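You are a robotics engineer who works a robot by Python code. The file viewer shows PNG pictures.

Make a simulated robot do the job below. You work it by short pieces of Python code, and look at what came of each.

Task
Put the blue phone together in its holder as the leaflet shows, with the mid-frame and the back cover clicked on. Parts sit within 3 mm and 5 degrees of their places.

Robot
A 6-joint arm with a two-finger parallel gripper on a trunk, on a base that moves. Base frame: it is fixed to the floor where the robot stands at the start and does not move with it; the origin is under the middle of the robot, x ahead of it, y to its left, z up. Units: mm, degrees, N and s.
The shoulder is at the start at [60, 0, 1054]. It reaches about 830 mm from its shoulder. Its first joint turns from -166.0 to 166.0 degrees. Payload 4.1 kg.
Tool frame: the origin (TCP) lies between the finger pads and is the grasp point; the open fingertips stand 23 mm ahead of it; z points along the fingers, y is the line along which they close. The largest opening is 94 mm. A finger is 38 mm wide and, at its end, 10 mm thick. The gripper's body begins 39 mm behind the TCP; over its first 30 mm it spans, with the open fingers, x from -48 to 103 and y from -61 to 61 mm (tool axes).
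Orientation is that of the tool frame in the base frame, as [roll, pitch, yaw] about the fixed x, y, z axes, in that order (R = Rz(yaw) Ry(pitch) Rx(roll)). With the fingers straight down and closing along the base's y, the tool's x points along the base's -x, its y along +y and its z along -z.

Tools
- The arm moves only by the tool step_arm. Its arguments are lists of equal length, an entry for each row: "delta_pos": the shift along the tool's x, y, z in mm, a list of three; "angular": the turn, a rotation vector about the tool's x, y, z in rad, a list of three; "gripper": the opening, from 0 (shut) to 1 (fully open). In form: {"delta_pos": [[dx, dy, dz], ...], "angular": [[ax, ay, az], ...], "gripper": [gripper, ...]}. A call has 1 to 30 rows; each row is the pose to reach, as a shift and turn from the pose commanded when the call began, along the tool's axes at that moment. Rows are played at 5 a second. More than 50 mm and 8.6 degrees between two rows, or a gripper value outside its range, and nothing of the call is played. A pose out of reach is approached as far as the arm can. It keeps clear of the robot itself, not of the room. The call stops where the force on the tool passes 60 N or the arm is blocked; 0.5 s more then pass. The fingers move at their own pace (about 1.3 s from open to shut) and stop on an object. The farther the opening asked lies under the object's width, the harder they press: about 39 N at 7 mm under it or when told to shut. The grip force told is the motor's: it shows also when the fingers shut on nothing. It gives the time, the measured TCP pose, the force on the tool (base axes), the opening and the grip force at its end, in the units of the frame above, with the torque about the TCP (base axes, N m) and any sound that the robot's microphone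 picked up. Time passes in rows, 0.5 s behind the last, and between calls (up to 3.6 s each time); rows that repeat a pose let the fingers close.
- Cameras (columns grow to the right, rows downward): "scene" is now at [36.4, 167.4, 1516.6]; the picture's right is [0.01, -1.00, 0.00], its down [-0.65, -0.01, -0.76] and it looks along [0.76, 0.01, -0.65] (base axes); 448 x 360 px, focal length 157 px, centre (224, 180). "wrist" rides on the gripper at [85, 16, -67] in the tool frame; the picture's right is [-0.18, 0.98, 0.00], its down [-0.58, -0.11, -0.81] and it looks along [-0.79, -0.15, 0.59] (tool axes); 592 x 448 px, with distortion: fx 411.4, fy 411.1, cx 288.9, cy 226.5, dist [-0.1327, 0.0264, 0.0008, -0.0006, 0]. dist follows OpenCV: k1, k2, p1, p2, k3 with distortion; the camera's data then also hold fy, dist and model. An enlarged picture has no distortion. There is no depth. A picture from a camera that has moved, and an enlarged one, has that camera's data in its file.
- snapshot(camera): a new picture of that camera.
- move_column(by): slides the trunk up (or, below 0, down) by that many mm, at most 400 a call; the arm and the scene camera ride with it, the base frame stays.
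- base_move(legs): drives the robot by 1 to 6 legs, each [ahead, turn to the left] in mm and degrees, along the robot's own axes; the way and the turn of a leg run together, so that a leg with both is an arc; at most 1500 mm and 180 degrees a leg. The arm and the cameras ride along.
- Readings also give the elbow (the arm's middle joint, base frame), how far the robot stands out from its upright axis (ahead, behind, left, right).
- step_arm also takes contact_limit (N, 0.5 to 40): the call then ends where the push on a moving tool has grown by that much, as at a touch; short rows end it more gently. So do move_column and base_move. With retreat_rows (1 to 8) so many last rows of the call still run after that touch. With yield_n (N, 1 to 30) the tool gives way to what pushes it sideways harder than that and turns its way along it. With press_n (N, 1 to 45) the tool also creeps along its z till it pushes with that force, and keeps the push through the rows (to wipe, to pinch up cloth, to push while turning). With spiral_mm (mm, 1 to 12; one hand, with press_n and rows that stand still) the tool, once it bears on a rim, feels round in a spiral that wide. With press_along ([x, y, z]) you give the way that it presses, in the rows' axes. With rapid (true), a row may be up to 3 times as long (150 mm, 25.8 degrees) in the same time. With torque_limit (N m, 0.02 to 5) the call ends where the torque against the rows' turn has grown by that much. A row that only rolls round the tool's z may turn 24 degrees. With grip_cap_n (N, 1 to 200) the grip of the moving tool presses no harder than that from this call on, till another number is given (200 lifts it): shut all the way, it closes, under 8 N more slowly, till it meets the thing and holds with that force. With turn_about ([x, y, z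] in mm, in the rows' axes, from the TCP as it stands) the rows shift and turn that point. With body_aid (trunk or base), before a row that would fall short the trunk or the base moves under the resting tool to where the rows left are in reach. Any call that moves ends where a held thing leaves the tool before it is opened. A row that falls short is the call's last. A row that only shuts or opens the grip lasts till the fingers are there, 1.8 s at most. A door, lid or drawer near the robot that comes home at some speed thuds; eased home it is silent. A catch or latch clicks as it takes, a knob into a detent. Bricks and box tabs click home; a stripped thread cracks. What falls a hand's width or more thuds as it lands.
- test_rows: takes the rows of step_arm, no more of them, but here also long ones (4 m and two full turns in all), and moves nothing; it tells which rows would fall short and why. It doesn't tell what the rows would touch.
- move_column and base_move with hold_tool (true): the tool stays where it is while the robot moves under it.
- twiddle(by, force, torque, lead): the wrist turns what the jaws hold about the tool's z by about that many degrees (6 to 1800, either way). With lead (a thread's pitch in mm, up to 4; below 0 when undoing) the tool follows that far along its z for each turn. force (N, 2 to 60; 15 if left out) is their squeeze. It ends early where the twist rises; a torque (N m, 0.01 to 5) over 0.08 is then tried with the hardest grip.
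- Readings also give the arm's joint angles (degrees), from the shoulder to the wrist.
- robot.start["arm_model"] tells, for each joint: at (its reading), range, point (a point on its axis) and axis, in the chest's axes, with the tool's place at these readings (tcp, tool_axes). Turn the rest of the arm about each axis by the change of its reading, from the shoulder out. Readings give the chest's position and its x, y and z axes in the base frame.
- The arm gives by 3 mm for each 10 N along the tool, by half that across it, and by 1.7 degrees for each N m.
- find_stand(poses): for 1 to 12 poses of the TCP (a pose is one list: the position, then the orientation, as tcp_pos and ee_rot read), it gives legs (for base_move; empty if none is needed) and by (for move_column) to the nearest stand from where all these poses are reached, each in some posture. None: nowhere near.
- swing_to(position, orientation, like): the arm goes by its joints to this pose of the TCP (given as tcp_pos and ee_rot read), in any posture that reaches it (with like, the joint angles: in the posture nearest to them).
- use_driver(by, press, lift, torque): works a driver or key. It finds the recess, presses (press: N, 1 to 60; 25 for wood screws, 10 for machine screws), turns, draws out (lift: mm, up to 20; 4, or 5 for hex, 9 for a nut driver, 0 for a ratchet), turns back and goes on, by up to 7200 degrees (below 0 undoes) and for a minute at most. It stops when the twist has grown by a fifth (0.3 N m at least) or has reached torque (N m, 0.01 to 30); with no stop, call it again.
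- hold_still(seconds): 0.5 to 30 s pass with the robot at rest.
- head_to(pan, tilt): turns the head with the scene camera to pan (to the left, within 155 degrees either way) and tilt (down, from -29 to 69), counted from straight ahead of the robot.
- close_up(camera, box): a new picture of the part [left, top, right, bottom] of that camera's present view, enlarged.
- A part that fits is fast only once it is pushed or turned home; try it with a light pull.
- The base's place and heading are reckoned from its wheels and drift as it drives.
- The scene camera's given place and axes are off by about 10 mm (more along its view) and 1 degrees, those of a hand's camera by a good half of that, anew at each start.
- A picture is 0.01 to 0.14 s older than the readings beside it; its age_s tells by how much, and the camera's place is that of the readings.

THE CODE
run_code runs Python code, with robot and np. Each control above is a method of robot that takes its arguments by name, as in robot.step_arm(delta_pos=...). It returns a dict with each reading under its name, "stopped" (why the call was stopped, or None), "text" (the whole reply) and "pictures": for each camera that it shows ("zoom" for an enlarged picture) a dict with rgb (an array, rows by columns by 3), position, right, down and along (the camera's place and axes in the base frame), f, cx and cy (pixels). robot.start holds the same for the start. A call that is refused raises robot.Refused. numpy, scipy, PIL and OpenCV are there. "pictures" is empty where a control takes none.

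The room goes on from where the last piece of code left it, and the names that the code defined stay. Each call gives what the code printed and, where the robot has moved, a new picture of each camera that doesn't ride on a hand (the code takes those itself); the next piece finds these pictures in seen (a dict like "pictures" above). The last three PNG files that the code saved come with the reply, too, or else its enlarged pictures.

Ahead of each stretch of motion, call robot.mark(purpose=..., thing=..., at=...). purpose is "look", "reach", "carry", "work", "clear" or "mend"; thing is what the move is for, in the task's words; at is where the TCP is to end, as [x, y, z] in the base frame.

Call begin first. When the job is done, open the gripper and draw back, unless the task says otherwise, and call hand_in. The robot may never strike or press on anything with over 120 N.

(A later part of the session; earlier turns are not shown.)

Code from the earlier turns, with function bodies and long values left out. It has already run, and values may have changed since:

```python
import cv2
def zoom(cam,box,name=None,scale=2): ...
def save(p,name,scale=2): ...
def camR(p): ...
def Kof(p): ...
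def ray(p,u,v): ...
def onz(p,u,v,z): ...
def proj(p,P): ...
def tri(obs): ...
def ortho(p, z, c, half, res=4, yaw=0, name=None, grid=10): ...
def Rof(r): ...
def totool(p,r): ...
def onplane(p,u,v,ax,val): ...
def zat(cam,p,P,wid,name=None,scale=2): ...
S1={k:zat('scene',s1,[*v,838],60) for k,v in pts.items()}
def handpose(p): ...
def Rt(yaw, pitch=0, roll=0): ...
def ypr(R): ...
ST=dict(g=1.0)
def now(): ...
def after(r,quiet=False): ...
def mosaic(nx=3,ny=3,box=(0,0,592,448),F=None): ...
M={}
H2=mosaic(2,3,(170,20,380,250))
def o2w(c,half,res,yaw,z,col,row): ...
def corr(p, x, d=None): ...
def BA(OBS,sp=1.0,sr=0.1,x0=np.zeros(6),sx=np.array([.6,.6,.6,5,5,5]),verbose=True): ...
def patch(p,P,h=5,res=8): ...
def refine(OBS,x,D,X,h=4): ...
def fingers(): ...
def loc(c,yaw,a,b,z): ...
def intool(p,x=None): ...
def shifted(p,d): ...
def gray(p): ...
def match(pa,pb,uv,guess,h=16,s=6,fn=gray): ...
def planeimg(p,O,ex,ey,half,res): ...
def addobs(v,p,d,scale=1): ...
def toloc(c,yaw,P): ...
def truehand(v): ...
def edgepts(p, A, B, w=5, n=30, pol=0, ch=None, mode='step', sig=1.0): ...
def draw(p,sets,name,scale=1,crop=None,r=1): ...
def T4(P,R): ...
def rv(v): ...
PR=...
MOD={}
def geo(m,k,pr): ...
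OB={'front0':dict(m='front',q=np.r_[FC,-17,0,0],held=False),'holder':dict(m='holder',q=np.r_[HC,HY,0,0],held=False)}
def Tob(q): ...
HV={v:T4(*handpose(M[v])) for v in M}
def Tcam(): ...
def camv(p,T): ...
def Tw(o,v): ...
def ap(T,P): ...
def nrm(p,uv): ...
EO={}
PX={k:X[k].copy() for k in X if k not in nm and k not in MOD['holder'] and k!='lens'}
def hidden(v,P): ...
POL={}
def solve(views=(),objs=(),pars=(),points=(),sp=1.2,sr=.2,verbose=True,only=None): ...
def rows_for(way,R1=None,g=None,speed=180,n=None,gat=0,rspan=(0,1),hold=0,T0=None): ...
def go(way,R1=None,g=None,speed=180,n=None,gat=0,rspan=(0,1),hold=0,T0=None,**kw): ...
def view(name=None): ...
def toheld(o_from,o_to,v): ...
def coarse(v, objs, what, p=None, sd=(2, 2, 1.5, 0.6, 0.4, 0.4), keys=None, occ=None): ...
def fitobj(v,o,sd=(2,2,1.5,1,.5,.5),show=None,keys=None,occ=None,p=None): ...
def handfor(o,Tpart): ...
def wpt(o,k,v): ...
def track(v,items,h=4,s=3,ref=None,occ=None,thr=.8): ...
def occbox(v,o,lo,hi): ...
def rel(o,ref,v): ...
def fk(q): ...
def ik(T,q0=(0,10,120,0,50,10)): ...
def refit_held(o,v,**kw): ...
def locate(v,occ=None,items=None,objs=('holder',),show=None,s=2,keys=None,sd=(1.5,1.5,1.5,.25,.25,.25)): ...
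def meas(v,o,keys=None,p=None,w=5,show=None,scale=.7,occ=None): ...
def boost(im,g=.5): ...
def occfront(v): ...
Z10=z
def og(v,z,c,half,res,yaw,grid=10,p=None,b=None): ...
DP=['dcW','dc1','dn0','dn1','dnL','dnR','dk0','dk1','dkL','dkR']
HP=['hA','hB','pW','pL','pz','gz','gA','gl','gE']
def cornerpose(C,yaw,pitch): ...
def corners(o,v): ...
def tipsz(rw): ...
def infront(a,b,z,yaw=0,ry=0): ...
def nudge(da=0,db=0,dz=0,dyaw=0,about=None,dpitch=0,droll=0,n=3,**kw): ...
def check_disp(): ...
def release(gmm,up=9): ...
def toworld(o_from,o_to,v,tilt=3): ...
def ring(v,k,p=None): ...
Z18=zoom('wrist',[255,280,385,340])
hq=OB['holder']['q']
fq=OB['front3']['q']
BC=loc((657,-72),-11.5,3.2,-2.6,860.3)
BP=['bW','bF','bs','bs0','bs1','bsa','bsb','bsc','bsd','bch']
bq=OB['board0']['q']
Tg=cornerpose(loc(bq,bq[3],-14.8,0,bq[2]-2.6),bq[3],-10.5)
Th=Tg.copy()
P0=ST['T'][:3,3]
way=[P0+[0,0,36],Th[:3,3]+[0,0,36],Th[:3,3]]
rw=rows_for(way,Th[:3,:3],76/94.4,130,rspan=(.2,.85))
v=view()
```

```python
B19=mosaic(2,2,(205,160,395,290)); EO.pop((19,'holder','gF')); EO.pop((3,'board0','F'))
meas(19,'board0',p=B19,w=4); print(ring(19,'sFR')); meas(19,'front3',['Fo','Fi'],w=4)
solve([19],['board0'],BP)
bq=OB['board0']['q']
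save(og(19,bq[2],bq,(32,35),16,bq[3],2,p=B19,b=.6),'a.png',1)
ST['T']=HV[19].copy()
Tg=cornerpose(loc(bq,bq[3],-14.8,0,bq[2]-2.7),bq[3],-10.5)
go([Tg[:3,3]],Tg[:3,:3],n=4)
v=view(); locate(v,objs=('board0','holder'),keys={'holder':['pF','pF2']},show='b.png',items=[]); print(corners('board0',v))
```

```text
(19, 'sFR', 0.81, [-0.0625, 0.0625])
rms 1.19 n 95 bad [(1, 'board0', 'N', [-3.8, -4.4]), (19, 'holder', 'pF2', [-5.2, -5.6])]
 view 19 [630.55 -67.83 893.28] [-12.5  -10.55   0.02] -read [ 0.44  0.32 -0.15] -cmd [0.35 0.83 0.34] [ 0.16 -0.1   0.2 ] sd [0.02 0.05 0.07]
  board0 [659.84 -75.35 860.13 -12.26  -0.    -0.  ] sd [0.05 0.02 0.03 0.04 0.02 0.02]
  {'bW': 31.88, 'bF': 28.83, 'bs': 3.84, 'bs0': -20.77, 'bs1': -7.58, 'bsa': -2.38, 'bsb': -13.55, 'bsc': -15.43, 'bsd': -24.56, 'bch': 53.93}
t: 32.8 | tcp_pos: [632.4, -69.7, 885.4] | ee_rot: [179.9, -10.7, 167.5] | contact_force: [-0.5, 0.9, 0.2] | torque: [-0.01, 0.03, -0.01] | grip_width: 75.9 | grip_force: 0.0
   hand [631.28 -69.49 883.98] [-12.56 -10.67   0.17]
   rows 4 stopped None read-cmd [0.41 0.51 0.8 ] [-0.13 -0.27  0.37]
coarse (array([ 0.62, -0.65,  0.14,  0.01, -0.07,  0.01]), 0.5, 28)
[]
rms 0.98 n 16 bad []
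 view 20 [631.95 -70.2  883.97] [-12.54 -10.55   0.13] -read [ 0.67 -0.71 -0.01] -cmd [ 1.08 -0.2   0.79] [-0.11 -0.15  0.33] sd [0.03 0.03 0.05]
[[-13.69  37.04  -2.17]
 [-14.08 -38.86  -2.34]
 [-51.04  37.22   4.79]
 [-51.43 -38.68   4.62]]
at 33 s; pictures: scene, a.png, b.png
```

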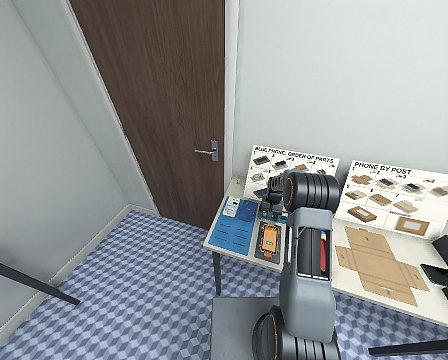

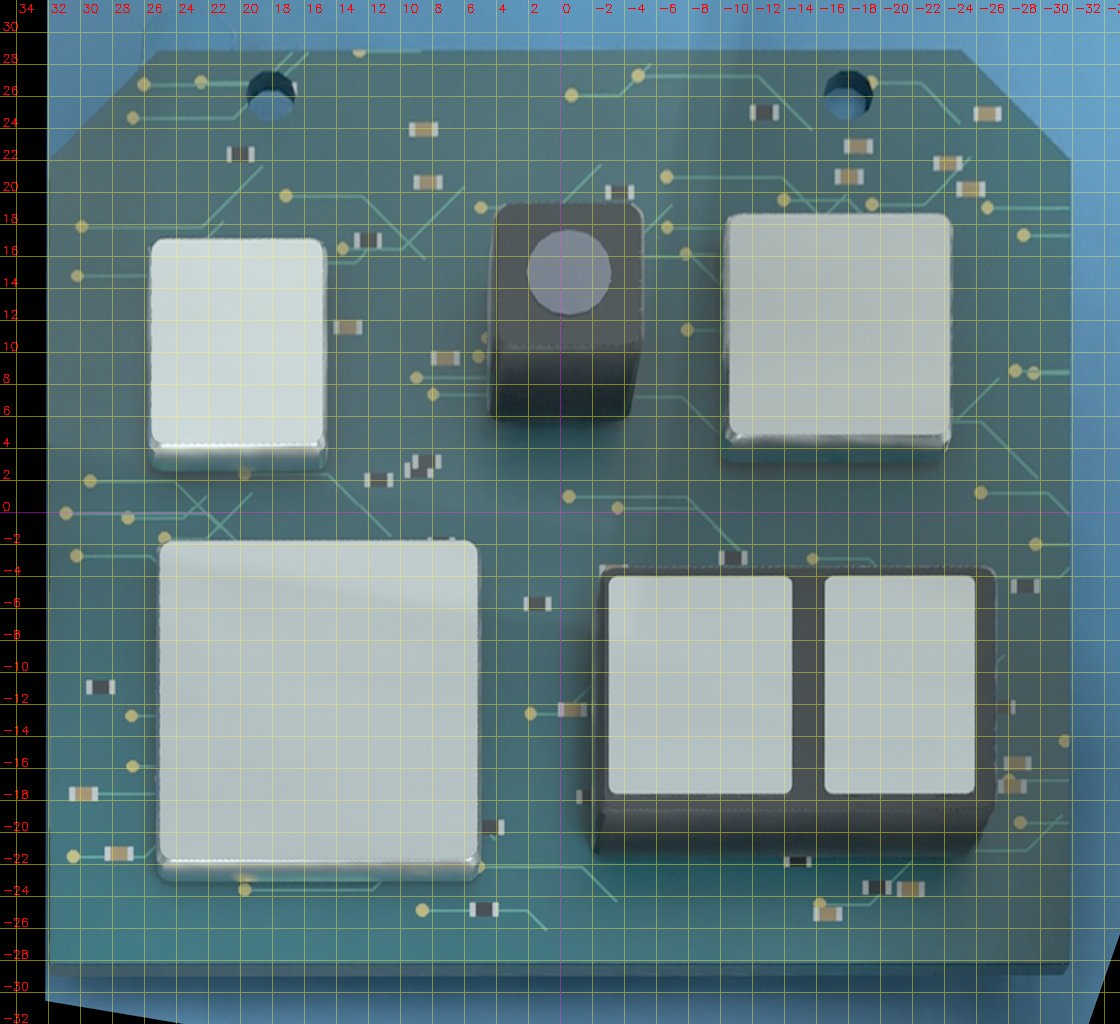

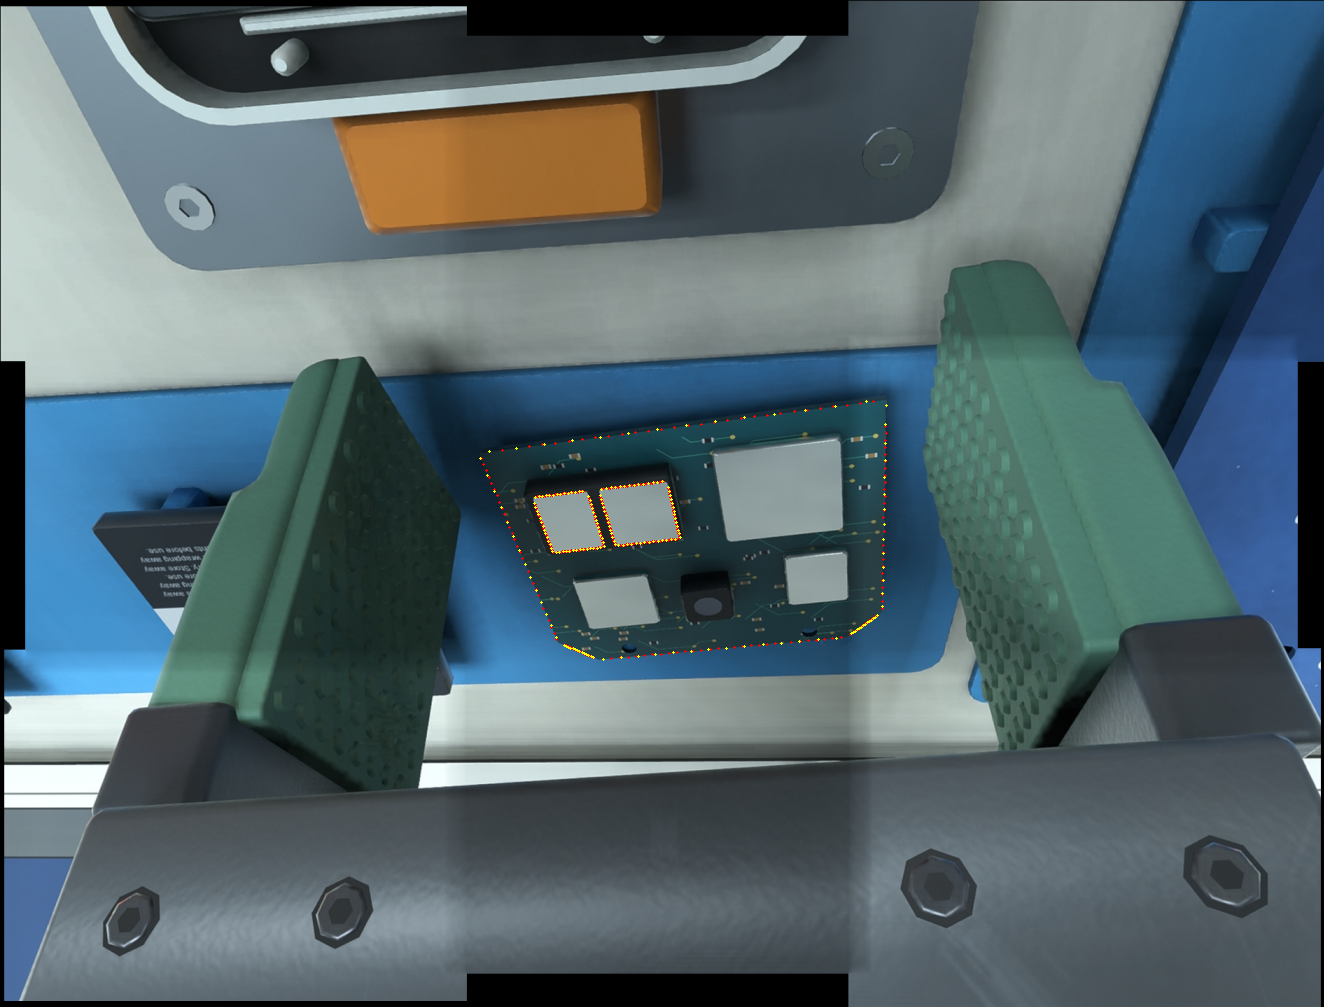

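```python
PR['bh']=26.07
nudge(-1.0,.5,-.8,0,n=2,hold=3,g=58.5/94.4,gat=.6,grip_cap_n=28)
v=view(); toheld('board0','board1',v); print(OB['board1']['q']); OB['board1']['tilt']=1000; OB['board1']['q'][1]=0
fitobj(v,'board1',show='a.png'); print(corners('board1',v))
```

```text
t: 34.5 | tcp_pos: [631.7, -68.3, 884.5] | ee_rot: [-179.7, -10.7, 167.8] | contact_force: [-0.2, 0.0, 1.1] | mean force: [0.19, -0.01, -0.12] | torque: [0.0, 0.0, 0.0] | grip_width: 62.6 | grip_force: 23.7
   hand [632.01 -68.98 881.96] [-12.25 -10.58  -0.11]
   rows 5 stopped None read-cmd [ 1.94  0.24 -0.41] [ 0.18 -0.18  0.09]
[ 32.07  -0.29 -16.22  -0.01   0.11 -10.58]
coarse (array([ 1.05,  0.15, -0.22,  0.06,  0.18,  0.15]), 0.52, 20)
rms 0.68 n 14 bad []
  board1 [ 33.13   0.16 -16.47   0.08   0.32 -10.41] sd [0.07 0.02 0.04 0.05 0.04 0.05]
[[-15.07  31.12  -4.05]
 [-15.09 -31.48  -3.69]
 [-52.44  31.18   2.81]
 [-52.47 -31.42   3.17]]
at 35 s; pictures: scene, a.png
```

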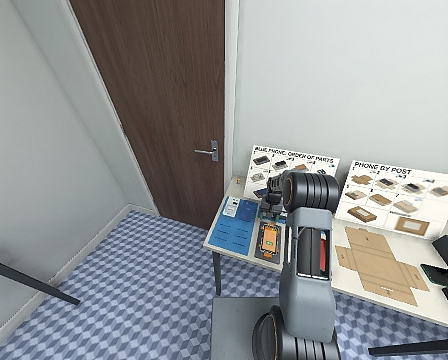

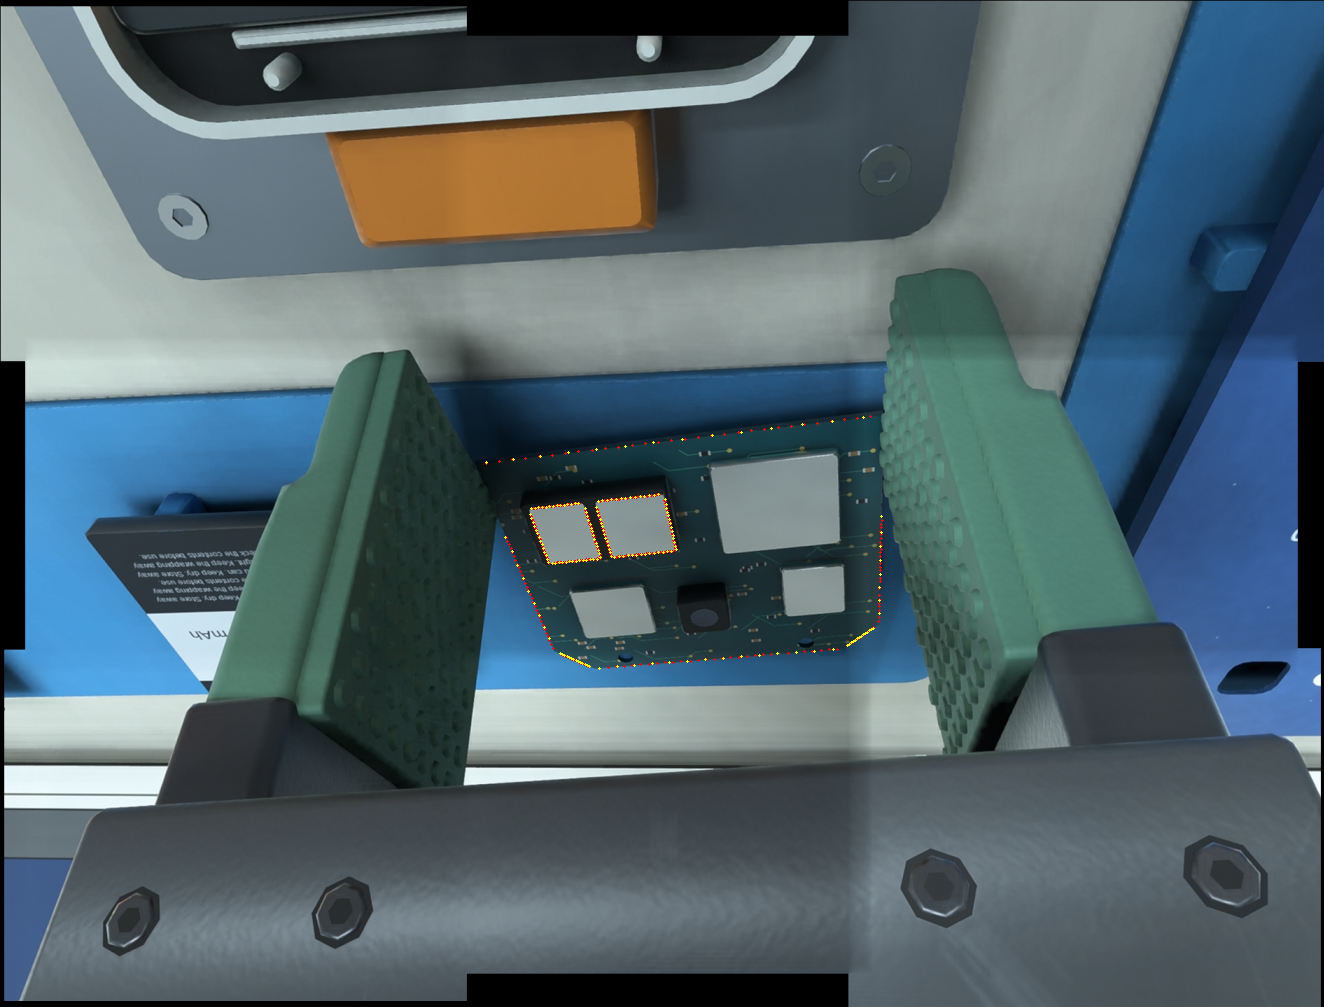

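```python
Tt=handfor('board1',infront(37.93,0,13)); P0=ST['T'][:3,3]
robot.mark(purpose='carry',thing='main board onto the pins of the frame',at=handfor('board1',infront(37.93,0,0))[:3,3].tolist())
way=[P0+[0,0,52],Tt[:3,3]+[0,0,22],Tt[:3,3]]
rw=rows_for(way,Tt[:3,:3],None,110,rspan=(.2,.8)); print(toloc(hq,hq[3],tipsz(rw)).reshape(-1,6))
go(way,Tt[:3,:3],speed=110,rspan=(.2,.8))
def check_board(sd=(1,.5,1.5,.5,.5,3)):
    v=view(); refit_held('board1',v,sd=sd)
    oc=occbox(v,'board1',(-28.6,-32.4,-1.2),(29.3,32.4,.3))
    locate(v,oc,objs=('front3','disp2','holder'),keys={'holder':['pL','pR','gFL','gFR','pF','pF2']},show='a.png',items=[]); print(rel('board1','front3',v)); print(corners('front3',v)[:2])
    print('holes-pins',ap(np.linalg.inv(Tw('front3',v))@Tw('board1',v),[[26.07,18,-1],[26.07,-18,-1]])-[[64,18,0],[64,-18,0]]); return v
v=check_board()
```

```text
[[136.12  17.77 859.12  98.95  14.05 866.1 ]
 [136.12  17.77 868.14  98.95  14.05 875.12]
 [135.46  17.65 881.73  98.29  13.99 888.71]
 [128.55  16.46 896.88  91.34  13.21 903.84]
 [111.3   13.65 904.68  74.04  11.04 911.63]
 [ 91.2   10.36 907.12  53.88   8.52 914.04]
 [ 70.92   7.05 907.16  33.57   5.97 914.06]
 [ 51.8    3.96 906.15  14.43   3.53 913.03]
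 [ 35.1    1.33 903.73  -2.27   1.3  910.59]
 [ 23.99  -0.34 896.86 -13.38  -0.3  903.72]
 [ 22.87  -0.51 888.   -14.5   -0.47 894.87]
 [ 22.87  -0.51 884.74 -14.5   -0.47 891.61]]
t: 37.4 | tcp_pos: [516.7, -50.6, 912.0] | ee_rot: [-179.7, -10.4, 162.1] | contact_force: [-0.4, 1.0, 0.5] | torque: [0.02, 0.01, 0.02] | grip_width: 62.6 | grip_force: 22.9
   hand [516.76 -50.12 911.1 ] [-18.06 -10.36  -0.37]
   rows 12 stopped None read-cmd [-0.27 -0.35  0.26] [ 0.15 -0.15  0.04]
coarse (array([ 0.18, -0.03, -0.11, -0.02,  0.02,  0.  ]), 0.57, 20)
rms 0.94 n 14 bad []
  board1 [ 33.24   0.14 -16.54   0.08   0.33 -10.43] sd [0.07 0.02 0.04 0.05 0.04 0.05]
coarse (array([ 0.05, -0.72,  0.47,  0.04, -0.03,  0.03]), 0.56, 26)
[]
rms 0.89 n 28 bad []
 view 22 [516.82 -50.91 911.56] [-18.08 -10.47  -0.38] -read [ 0.07 -0.79  0.45] -cmd [-0.2  -1.14  0.71] [ 0.14 -0.26  0.03] sd [0.02 0.03 0.02]
[36.25 -1.68 13.62 -0.04 -0.04  0.06]
[[ 21.1   29.47   9.67]
 [ 21.04 -33.13  10.07]]
holes-pins [[-1.67 -1.7  12.59]
 [-1.69 -1.7  12.61]]
at 37 s; pictures: scene, a.png
```

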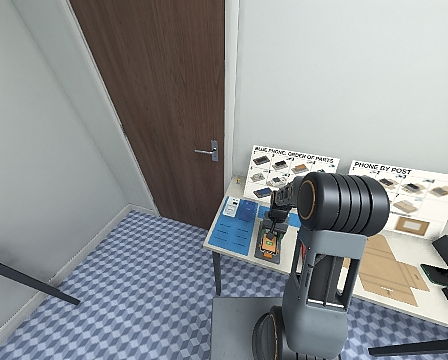

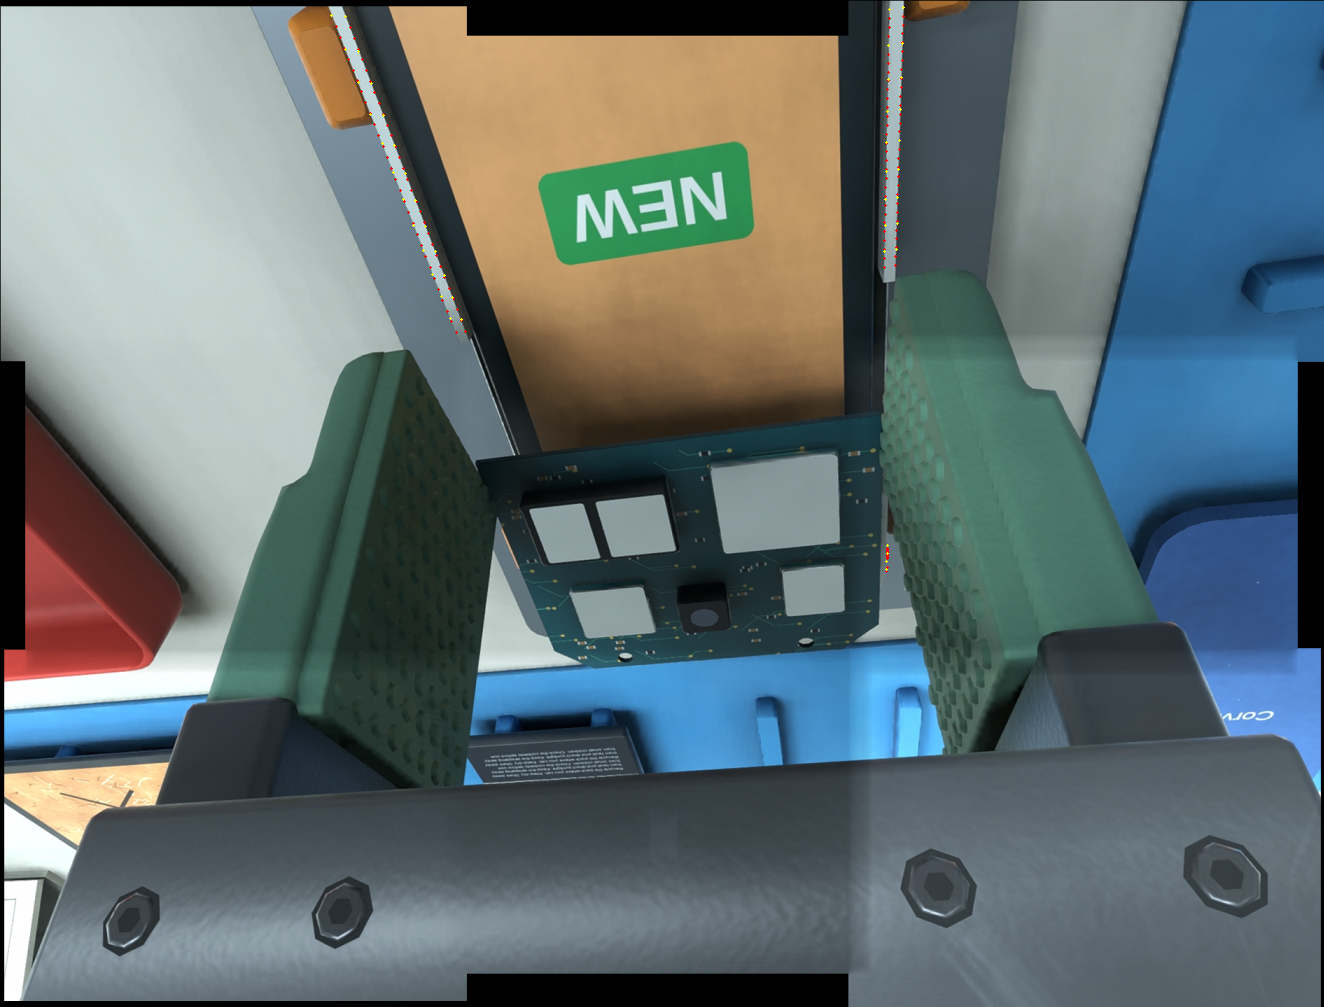

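```python
def holept(v): return ap(Tw('board1',v),[26.07,0,-1])
nudge(1.2,1.2,-10.8,0,about=holept(v),dpitch=-2.5,n=5)
v=check_board(sd=(.5,.5,.5,.3,.3,1))
```

```text
t: 38.5 | tcp_pos: [519.9, -49.2, 903.6] | ee_rot: [-179.8, -13.0, 162.1] | contact_force: [0.2, 0.2, 0.9] | torque: [0.04, 0.0, -0.01] | grip_width: 62.6 | grip_force: 23.9
   hand [519.64 -51.1  901.84] [-18.   -12.93  -0.19]
   rows 5 stopped None read-cmd [ 0.05 -1.76 -0.63] [ 0.22 -0.21  0.22]
coarse (array([-0.06,  0.04,  0.08,  0.03,  0.13,  0.03]), 0.54, 20)
rms 2.04 n 14 bad [(23, 'board1', 'CL', [-10.0, 0.5])]
  board1 [ 33.16   0.16 -16.48   0.13   0.4  -10.43] sd [0.06 0.01 0.04 0.05 0.04 0.05]
coarse (array([-0.19,  0.79,  0.59,  0.09,  0.02,  0.07]), 0.52, 35)
[]
rms 1.72 n 31 bad [(23, 'board1', 'CL', [-10.0, 0.5]), (23, 'front3', 'Lof', [0.4, -7.7])]
 view 23 [519.45 -50.31 902.43] [-17.94 -13.    -0.23] -read [-0.18  0.79  0.6 ] -cmd [-0.14 -0.96 -0.03] [ 0.27 -0.29  0.18] sd [0.02 0.02 0.02]
[37.49 -0.17  3.29  0.1   0.2   2.59]
[[ 22.19  30.95   0.  ]
 [ 22.25 -31.65   0.25]]
holes-pins [[-0.54 -0.11  1.18]
 [-0.48 -0.11  1.05]]
at 39 s; pictures: scene, a.png
```

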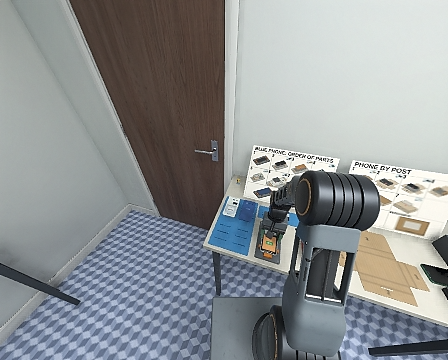

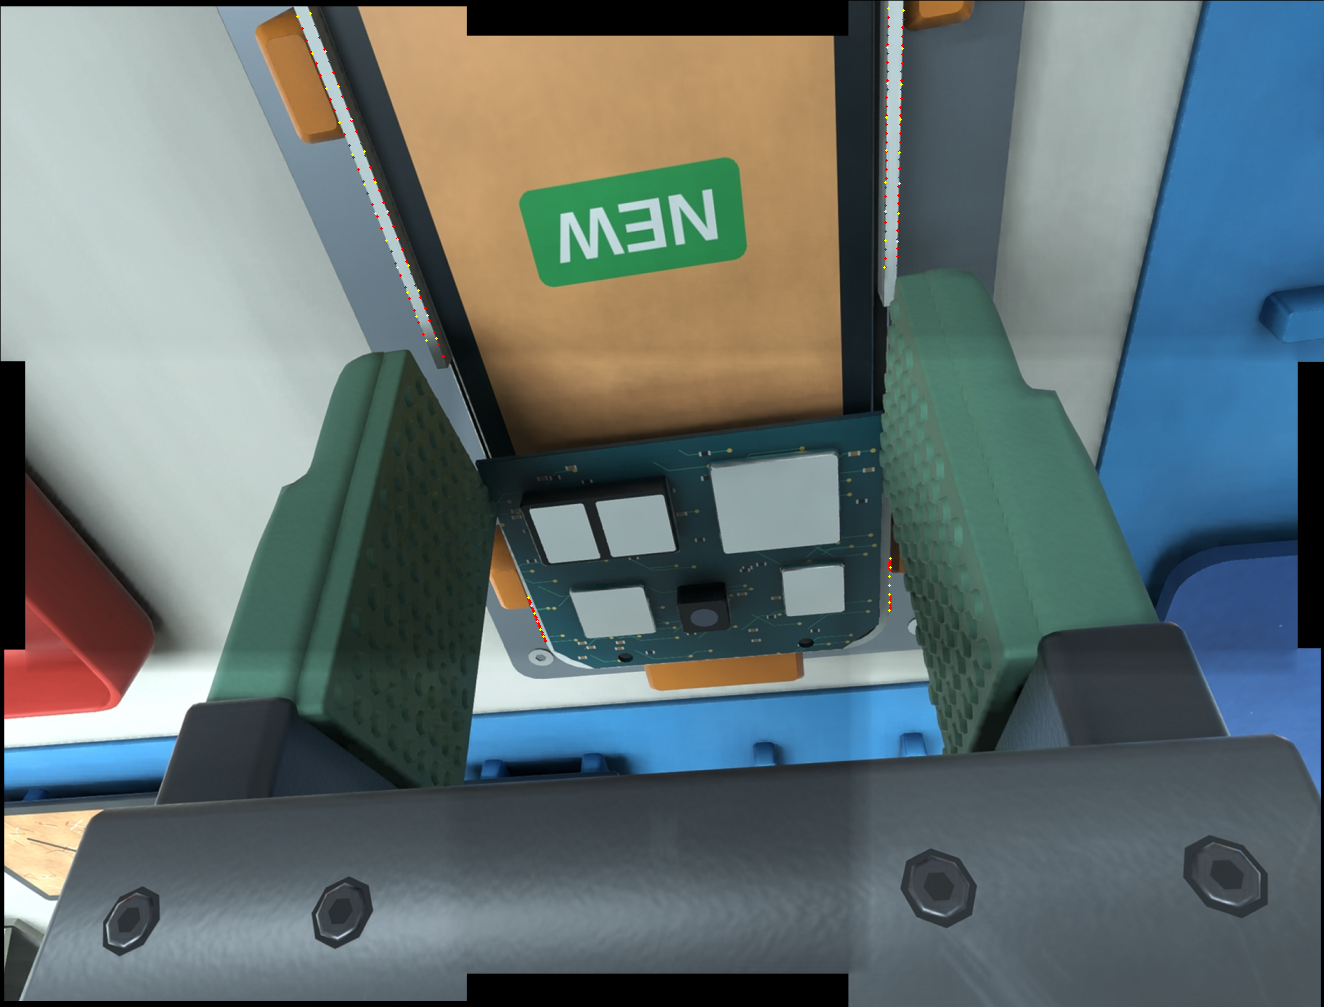

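```python
nudge(.25,.05,-3.3,0,about=holept(v),n=4)
v=check_board(sd=(.7,.5,.7,.4,.4,1.5))
zoom('wrist',[235,250,400,330],'b.png');
```

```text
t: 39.7 | tcp_pos: [521.9, -49.8, 899.3] | ee_rot: [-179.7, -12.9, 162.1] | contact_force: [-0.4, 0.3, -0.2] | torque: [0.05, 0.04, -0.03] | grip_width: 62.6 | grip_force: 23.0
   hand [520.23 -48.99 898.8 ] [-18.04 -12.86  -0.12]
   rows 4 stopped None read-cmd [ 0.37  0.39 -0.37] [ 0.18 -0.14  0.29]
coarse (array([ 0.71, -0.09,  0.15,  0.29,  0.28, -2.09]), 0.47, 20)
rms 3.8 n 13 bad [(24, 'board1', 'R', [1.2, -4.1]), (24, 'board1', 'F', [4.6, 0.7]), (24, 'board1', 'CR', [-4.6, 2.9]), (24, 'board1', 's1', [-8.5, -8.9]), (24, 'board1', 't1', [-7.5, -8.1]), (24, 'board1', 'sd', [3.5, 1.1])]
  board1 [ 33.78   0.1  -16.26   0.36   0.63 -12.36] sd [0.08 0.02 0.05 0.08 0.07 0.07]
coarse (array([ 0.  , -0.86,  0.14, -0.03, -0.06,  0.11]), 0.54, 43)
[]
rms 2.59 n 33 bad [(24, 'board1', 'R', [1.2, -4.1]), (24, 'board1', 'F', [4.6, 0.7]), (24, 'board1', 'CR', [-4.6, 2.9]), (24, 'board1', 's1', [-8.5, -8.9]), (24, 'board1', 't1', [-7.5, -8.1]), (24, 'board1', 'sd', [3.5, 1.1]), (24, 'holder', 'pF2', [4.4, 4.5])]
 view 24 [520.22 -49.87 898.97] [-18.05 -12.93  -0.16] -read [-0.01 -0.88  0.17] -cmd [ 0.37 -0.48 -0.19] [ 0.17 -0.21  0.25] sd [0.02 0.02 0.02]
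[38.76  0.39 -0.06  0.15  0.54  0.58]
[[ 22.88  31.6   -3.4 ]
 [ 22.82 -31.    -3.23]]
holes-pins [[ 0.77  0.47 -1.15]
 [ 0.87  0.47 -1.49]]
at 40 s; pictures: scene, a.png, b.png
```

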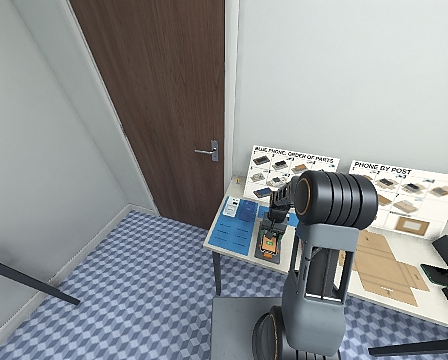

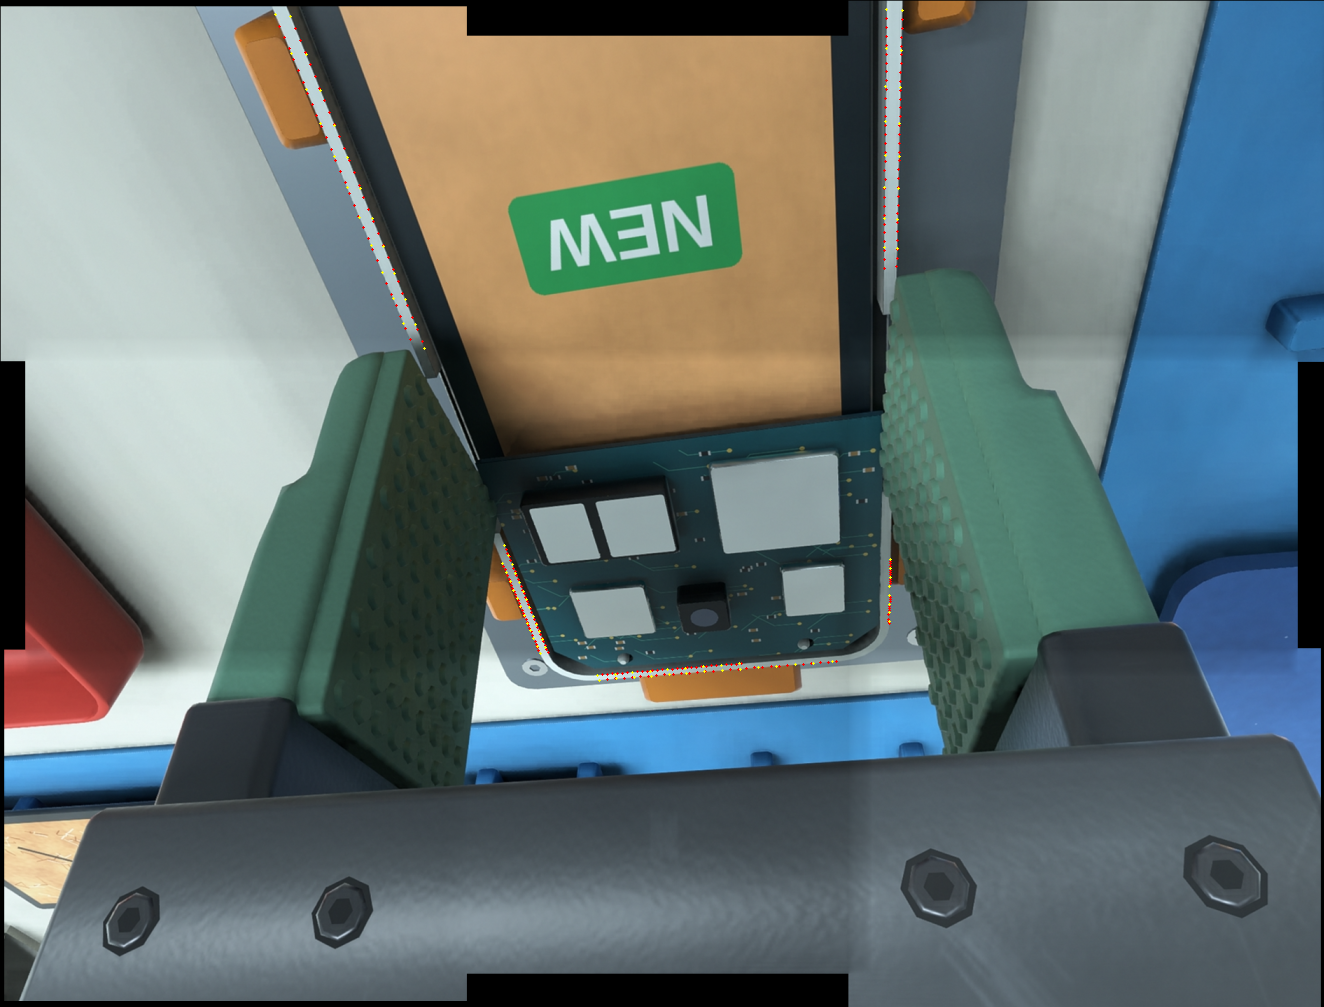

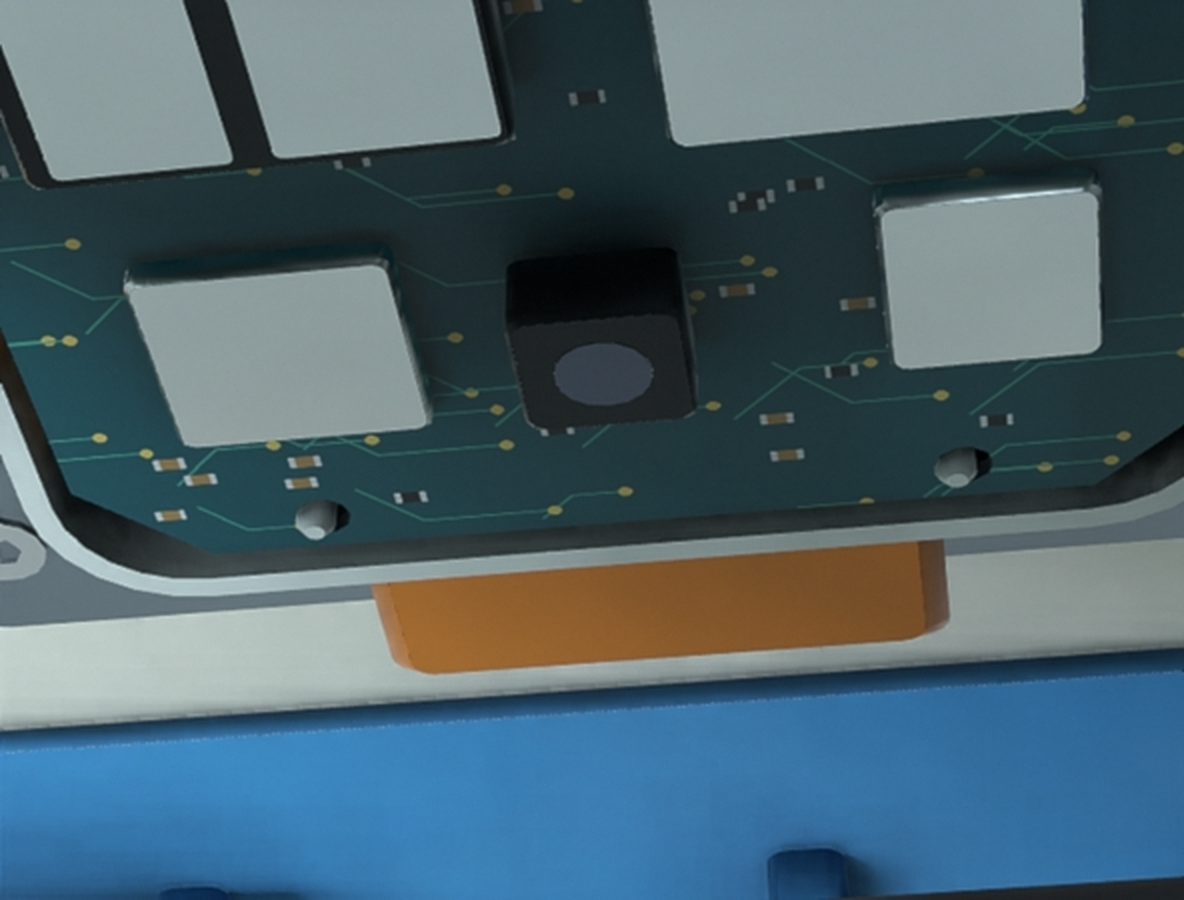

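```python
robot.mark(purpose='clear',thing='main board',at=ST['T'][:3,3].tolist())
go([ST['T'][:3,3]],None,g=76/94.4,n=1)
v=view()
OB['board2']=dict(m='board',held=False,tilt=3,q=np.r_[infront(37.93,0,-2.2)[:3,3],fq[3],0,0])
oc=occbox(v,'board2',(-28.6,-32.,-1.2),(29,32.,.1))
locate(v,oc,objs=('front3','disp2','holder'),keys={'holder':['pL','pR','gFL','gFR','gF']},items=[])
fitobj(v,'board2',sd=(.4,.4,.6,.4,.4,.7),show='a.png'); print(rel('board2','front3',v))
zoom('wrist',[235,250,400,330],'b.png');
MC=np.array([686,121,865.2])
save(np.hstack([og(vv,865.2,MC,(78,42),5,-18.3,5) for vv in (3,4,1)]),'c.png',1.2)
```

```text
t: 40.7 | tcp_pos: [521.8, -49.8, 899.3] | ee_rot: [-179.7, -12.9, 162.1] | contact_force: [-0.3, 0.1, -0.6] | mean force: [0.13, -0.23, -0.19] | torque: [0.01, -0.03, -0.02] | grip_width: 75.7 | grip_force: 0.0
   hand [520.23 -48.99 898.8 ] [-18.04 -12.86  -0.12]
   rows 1 stopped None read-cmd [ 0.37  0.39 -0.37] [ 0.18 -0.14  0.29]
coarse (array([-0.06, -0.84,  0.16,  0.01, -0.01,  0.03]), 0.56, 47)
[]
rms 1.38 n 21 bad [(25, 'holder', 'pL', [1.6, 3.6]), (25, 'holder', 'gFL', [4.9, 4.7])]
 view 25 [520.18 -49.81 898.97] [-18.07 -12.89  -0.19] -read [-0.05 -0.81  0.17] -cmd [ 0.33 -0.42 -0.2 ] [ 0.15 -0.18  0.22] sd [0.02 0.02 0.02]
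coarse (array([-0.14,  0.6 ,  0.52,  0.06,  0.03,  0.37]), 0.45, 22)
rms 3.25 n 14 bad [(25, 'board2', 'L', [-5.7, -1.1]), (25, 'board2', 'R', [8.2, 7.0]), (25, 'board2', 'N', [3.7, 1.0]), (25, 'board2', 'F', [3.5, 3.3]), (25, 'board2', 'sa', [5.9, 4.9]), (25, 'board2', 'sd', [-4.3, -4.4])]
  board2 [546.56 -58.16 874.44 -18.22  -0.15   0.74] sd [0.09 0.05 0.1  0.08 0.06 0.08]
[37.09  0.62 -1.18 -0.26 -0.15  0.76]
at 41 s; pictures: scene, a.png, b.png, c.png
```

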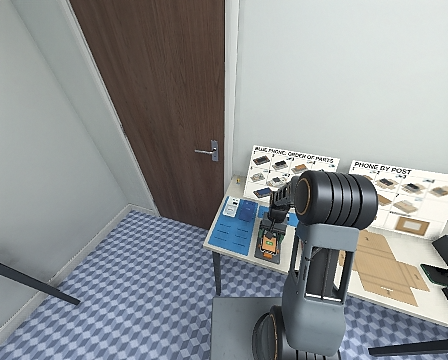

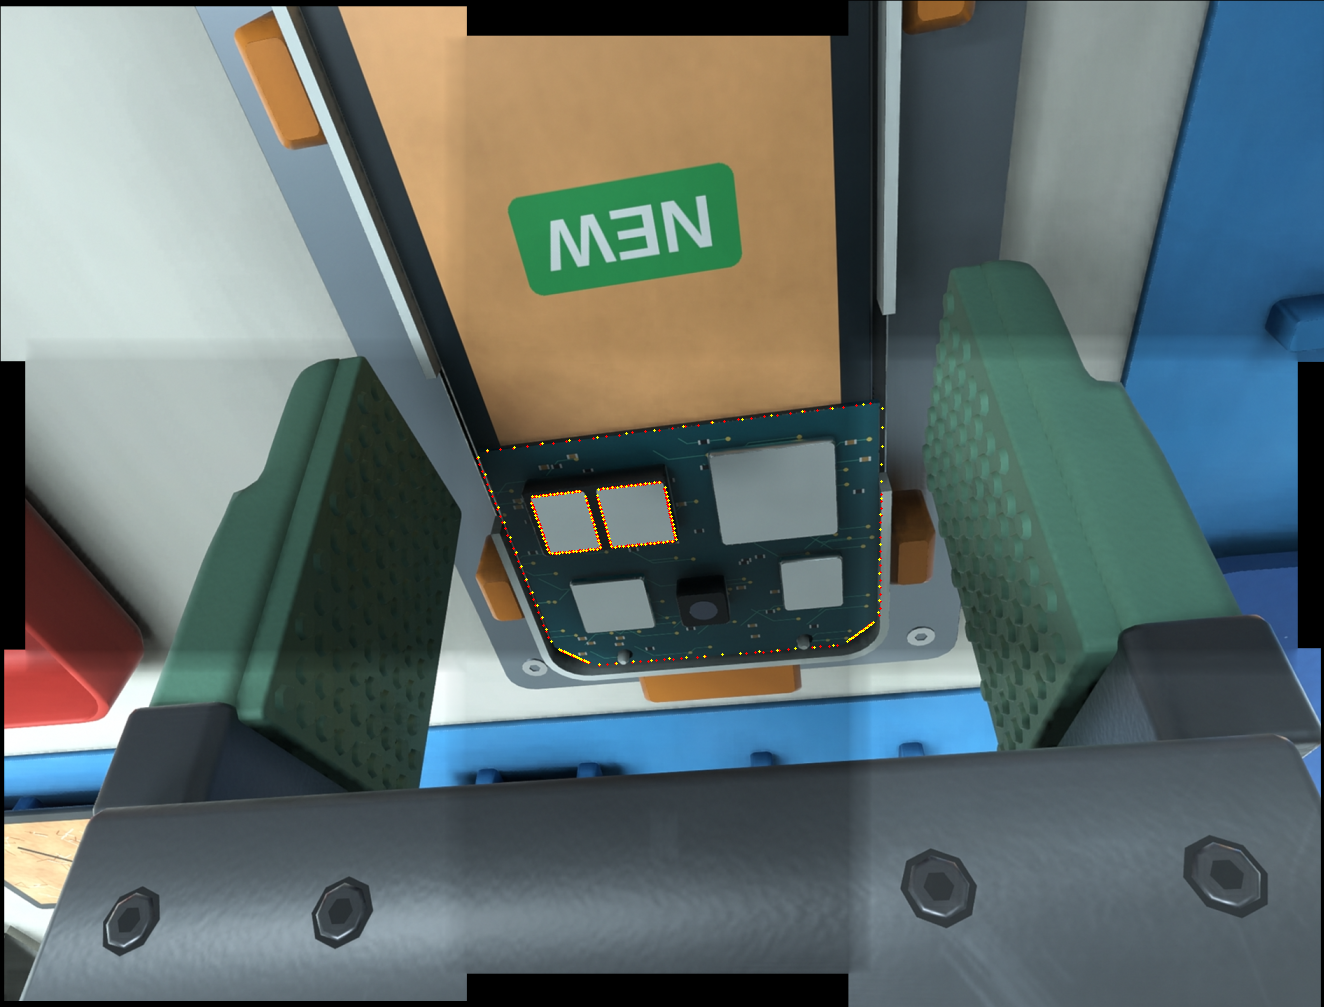

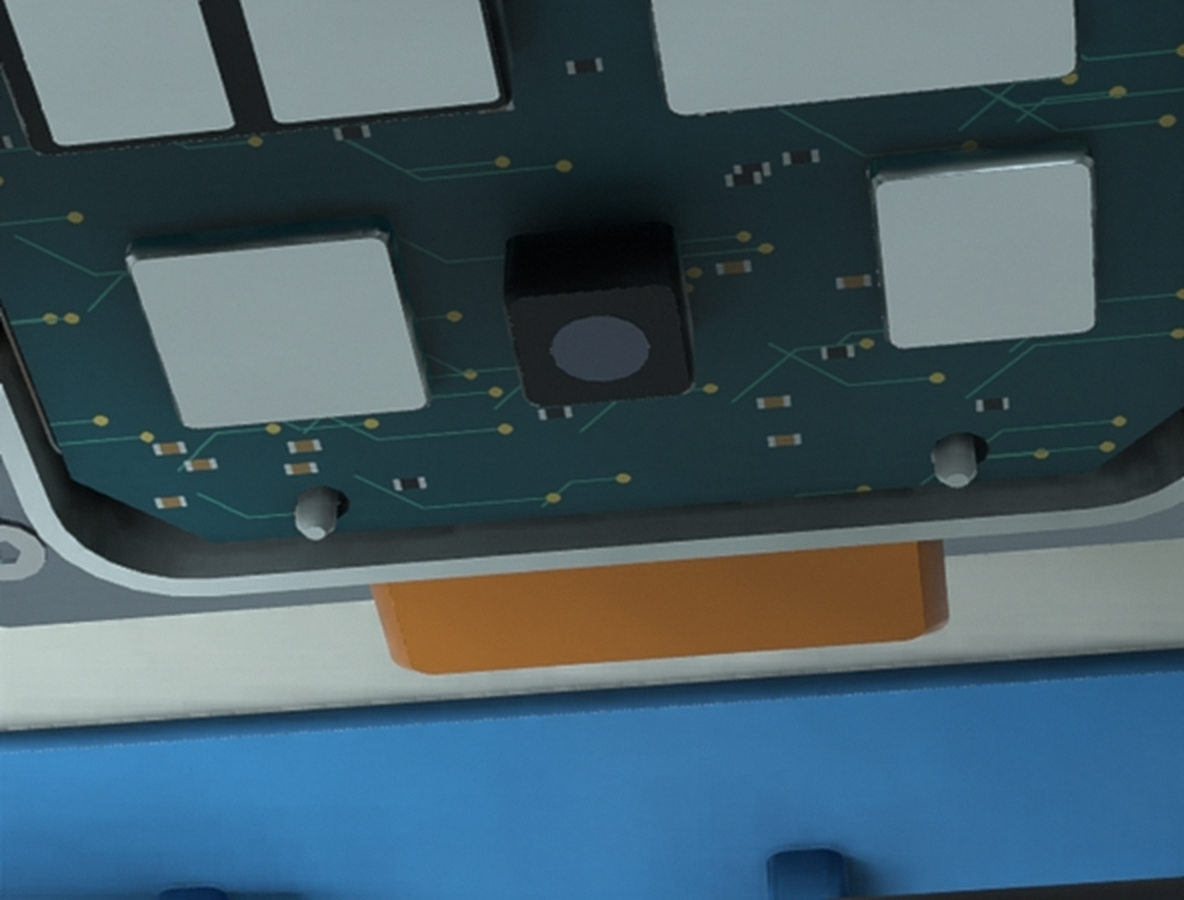

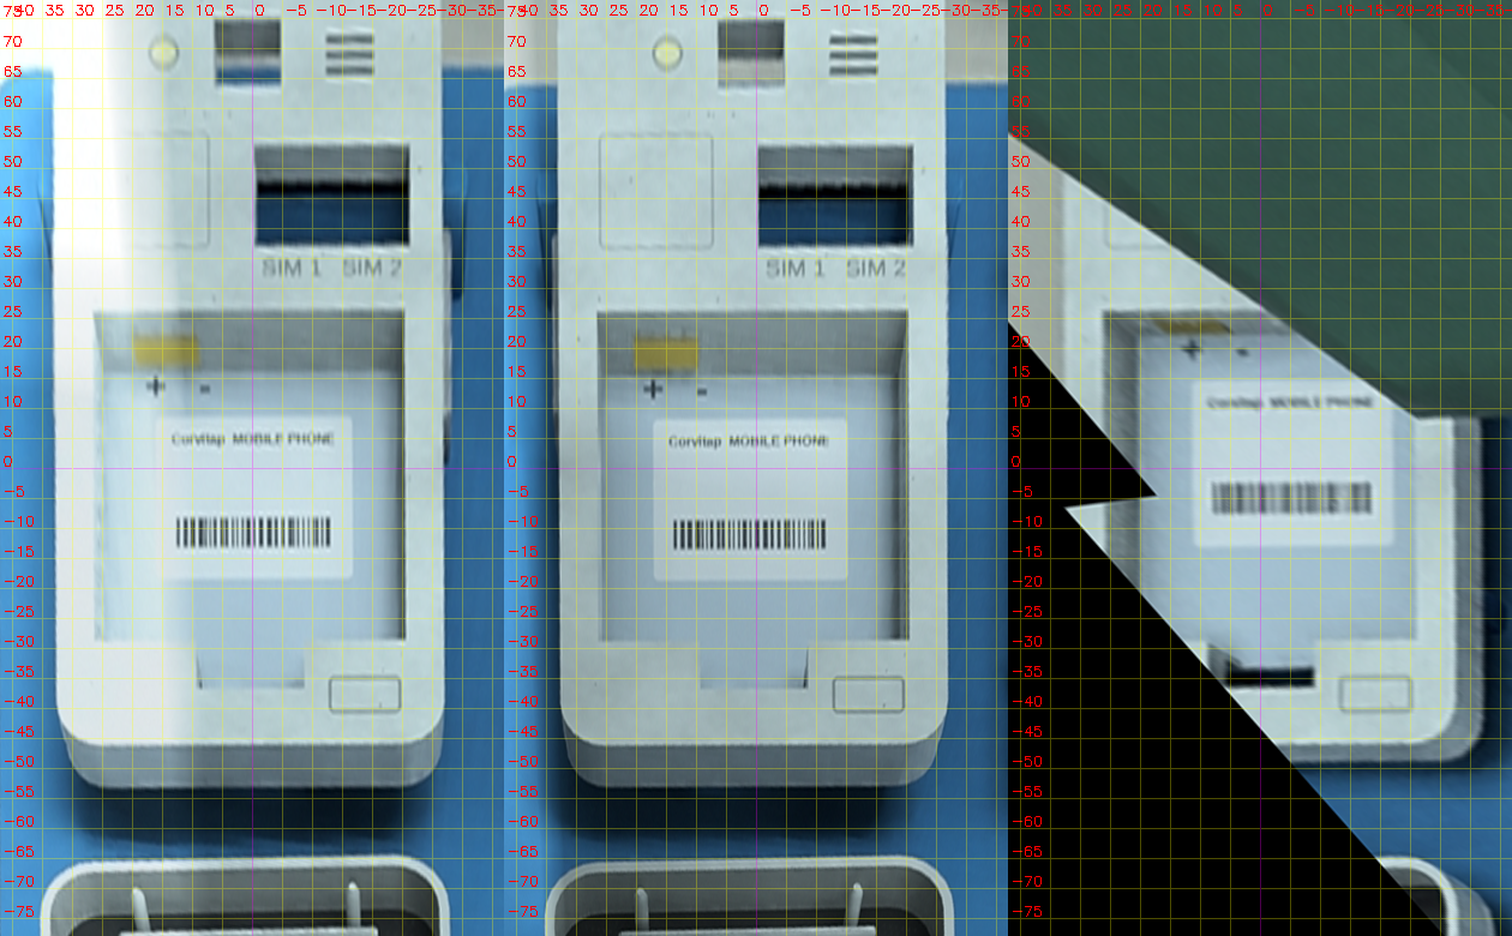

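```python
bp=dict(q1=(23,-24),q2=(22.3,8.5),q3=(-24.6,-19),q4=(-19.5,28.6),q5=(3,9.5),q6=(23,22.5),q7=(-25,7),q8=(0,28))
c19=camv(M[19],HV[19])
for k,(a_,b_) in bp.items():
    MOD['board'][k]=f'({a_},{b_},0),'; EO[19,'board0',k]=nrm(c19,proj(c19,wpt('board0',k,19)))
def track2(v,o,v0,o0,keys,h=2.7,s=1.5):
    c=camv(M[v],HV[v]);c0=camv(M[v0],HV[v0]);T=Tw(o,v);T0=Tw(o0,v0);out=[]
    for k in keys:
        P=wpt(o,k,v);P0=wpt(o0,k,v0)
        A=cv2.GaussianBlur(planeimg(c0,P0,T0[:3,0],T0[:3,1],(h,h),10).astype(np.float32).mean(2),(0,0),1.5); I=cv2.GaussianBlur(planeimg(c,P,T[:3,0],T[:3,1],(h+s,h+s),10).astype(np.float32).mean(2),(0,0),1.5)
        m=cv2.matchTemplate(I,A,cv2.TM_CCOEFF_NORMED); i,j=np.unravel_index(m.argmax(),m.shape); mid=(m.shape[0]-1)/2
        if m.max()<.75 or min(i,j)==0 or max(i,j)==m.shape[0]-1: out.append((k,'poor')); continue
        di=.5*(m[i-1,j]-m[i+1,j])/(m[i-1,j]-2*m[i,j]+m[i+1,j]); dj=.5*(m[i,j-1]-m[i,j+1])/(m[i,j-1]-2*m[i,j]+m[i,j+1])
        EO[v,o,k]=nrm(c,proj(c,P+T[:3,0]*(j+dj-mid)/10+T[:3,1]*(i+di-mid)/10)); out.append((k,round(float(m.max()),2)))
    return out
OB['board2']['q']=np.r_[infront(37.93,0.4,-2.2)[:3,3],fq[3],0,0]
for k in('L','R','CL','CR'): EO.pop((25,'board2',k),None)
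print(track2(25,'board2',19,'board0',bp)); solve(objs=['board2']); print(rel('board2','front3',25))
save(M[5]['rgb'][930:1120,820:1260],'a.png',3)
save(M[4]['rgb'][760:1100,820:1260],'b.png',3)
save(np.hstack([M[1]['rgb'][340:640,1680:1890],cv2.resize(S1['mid']['rgb'],(373,300))]),'c.png',2.5)
```

```text
[('q1', 0.98), ('q2', 0.99), ('q3', 0.98), ('q4', 0.97), ('q5', 0.98), ('q6', 0.97), ('q7', 0.95), ('q8', 0.92)]
rms 0.45 n 18 bad []
  board2 [547.46 -58.74 873.43 -17.99   0.07   0.11] sd [0.05 0.03 0.06 0.04 0.06 0.05]
[38.12  0.35 -2.2  -0.04  0.07  0.13]
at 41 s; pictures: a.png, b.png, c.png
```

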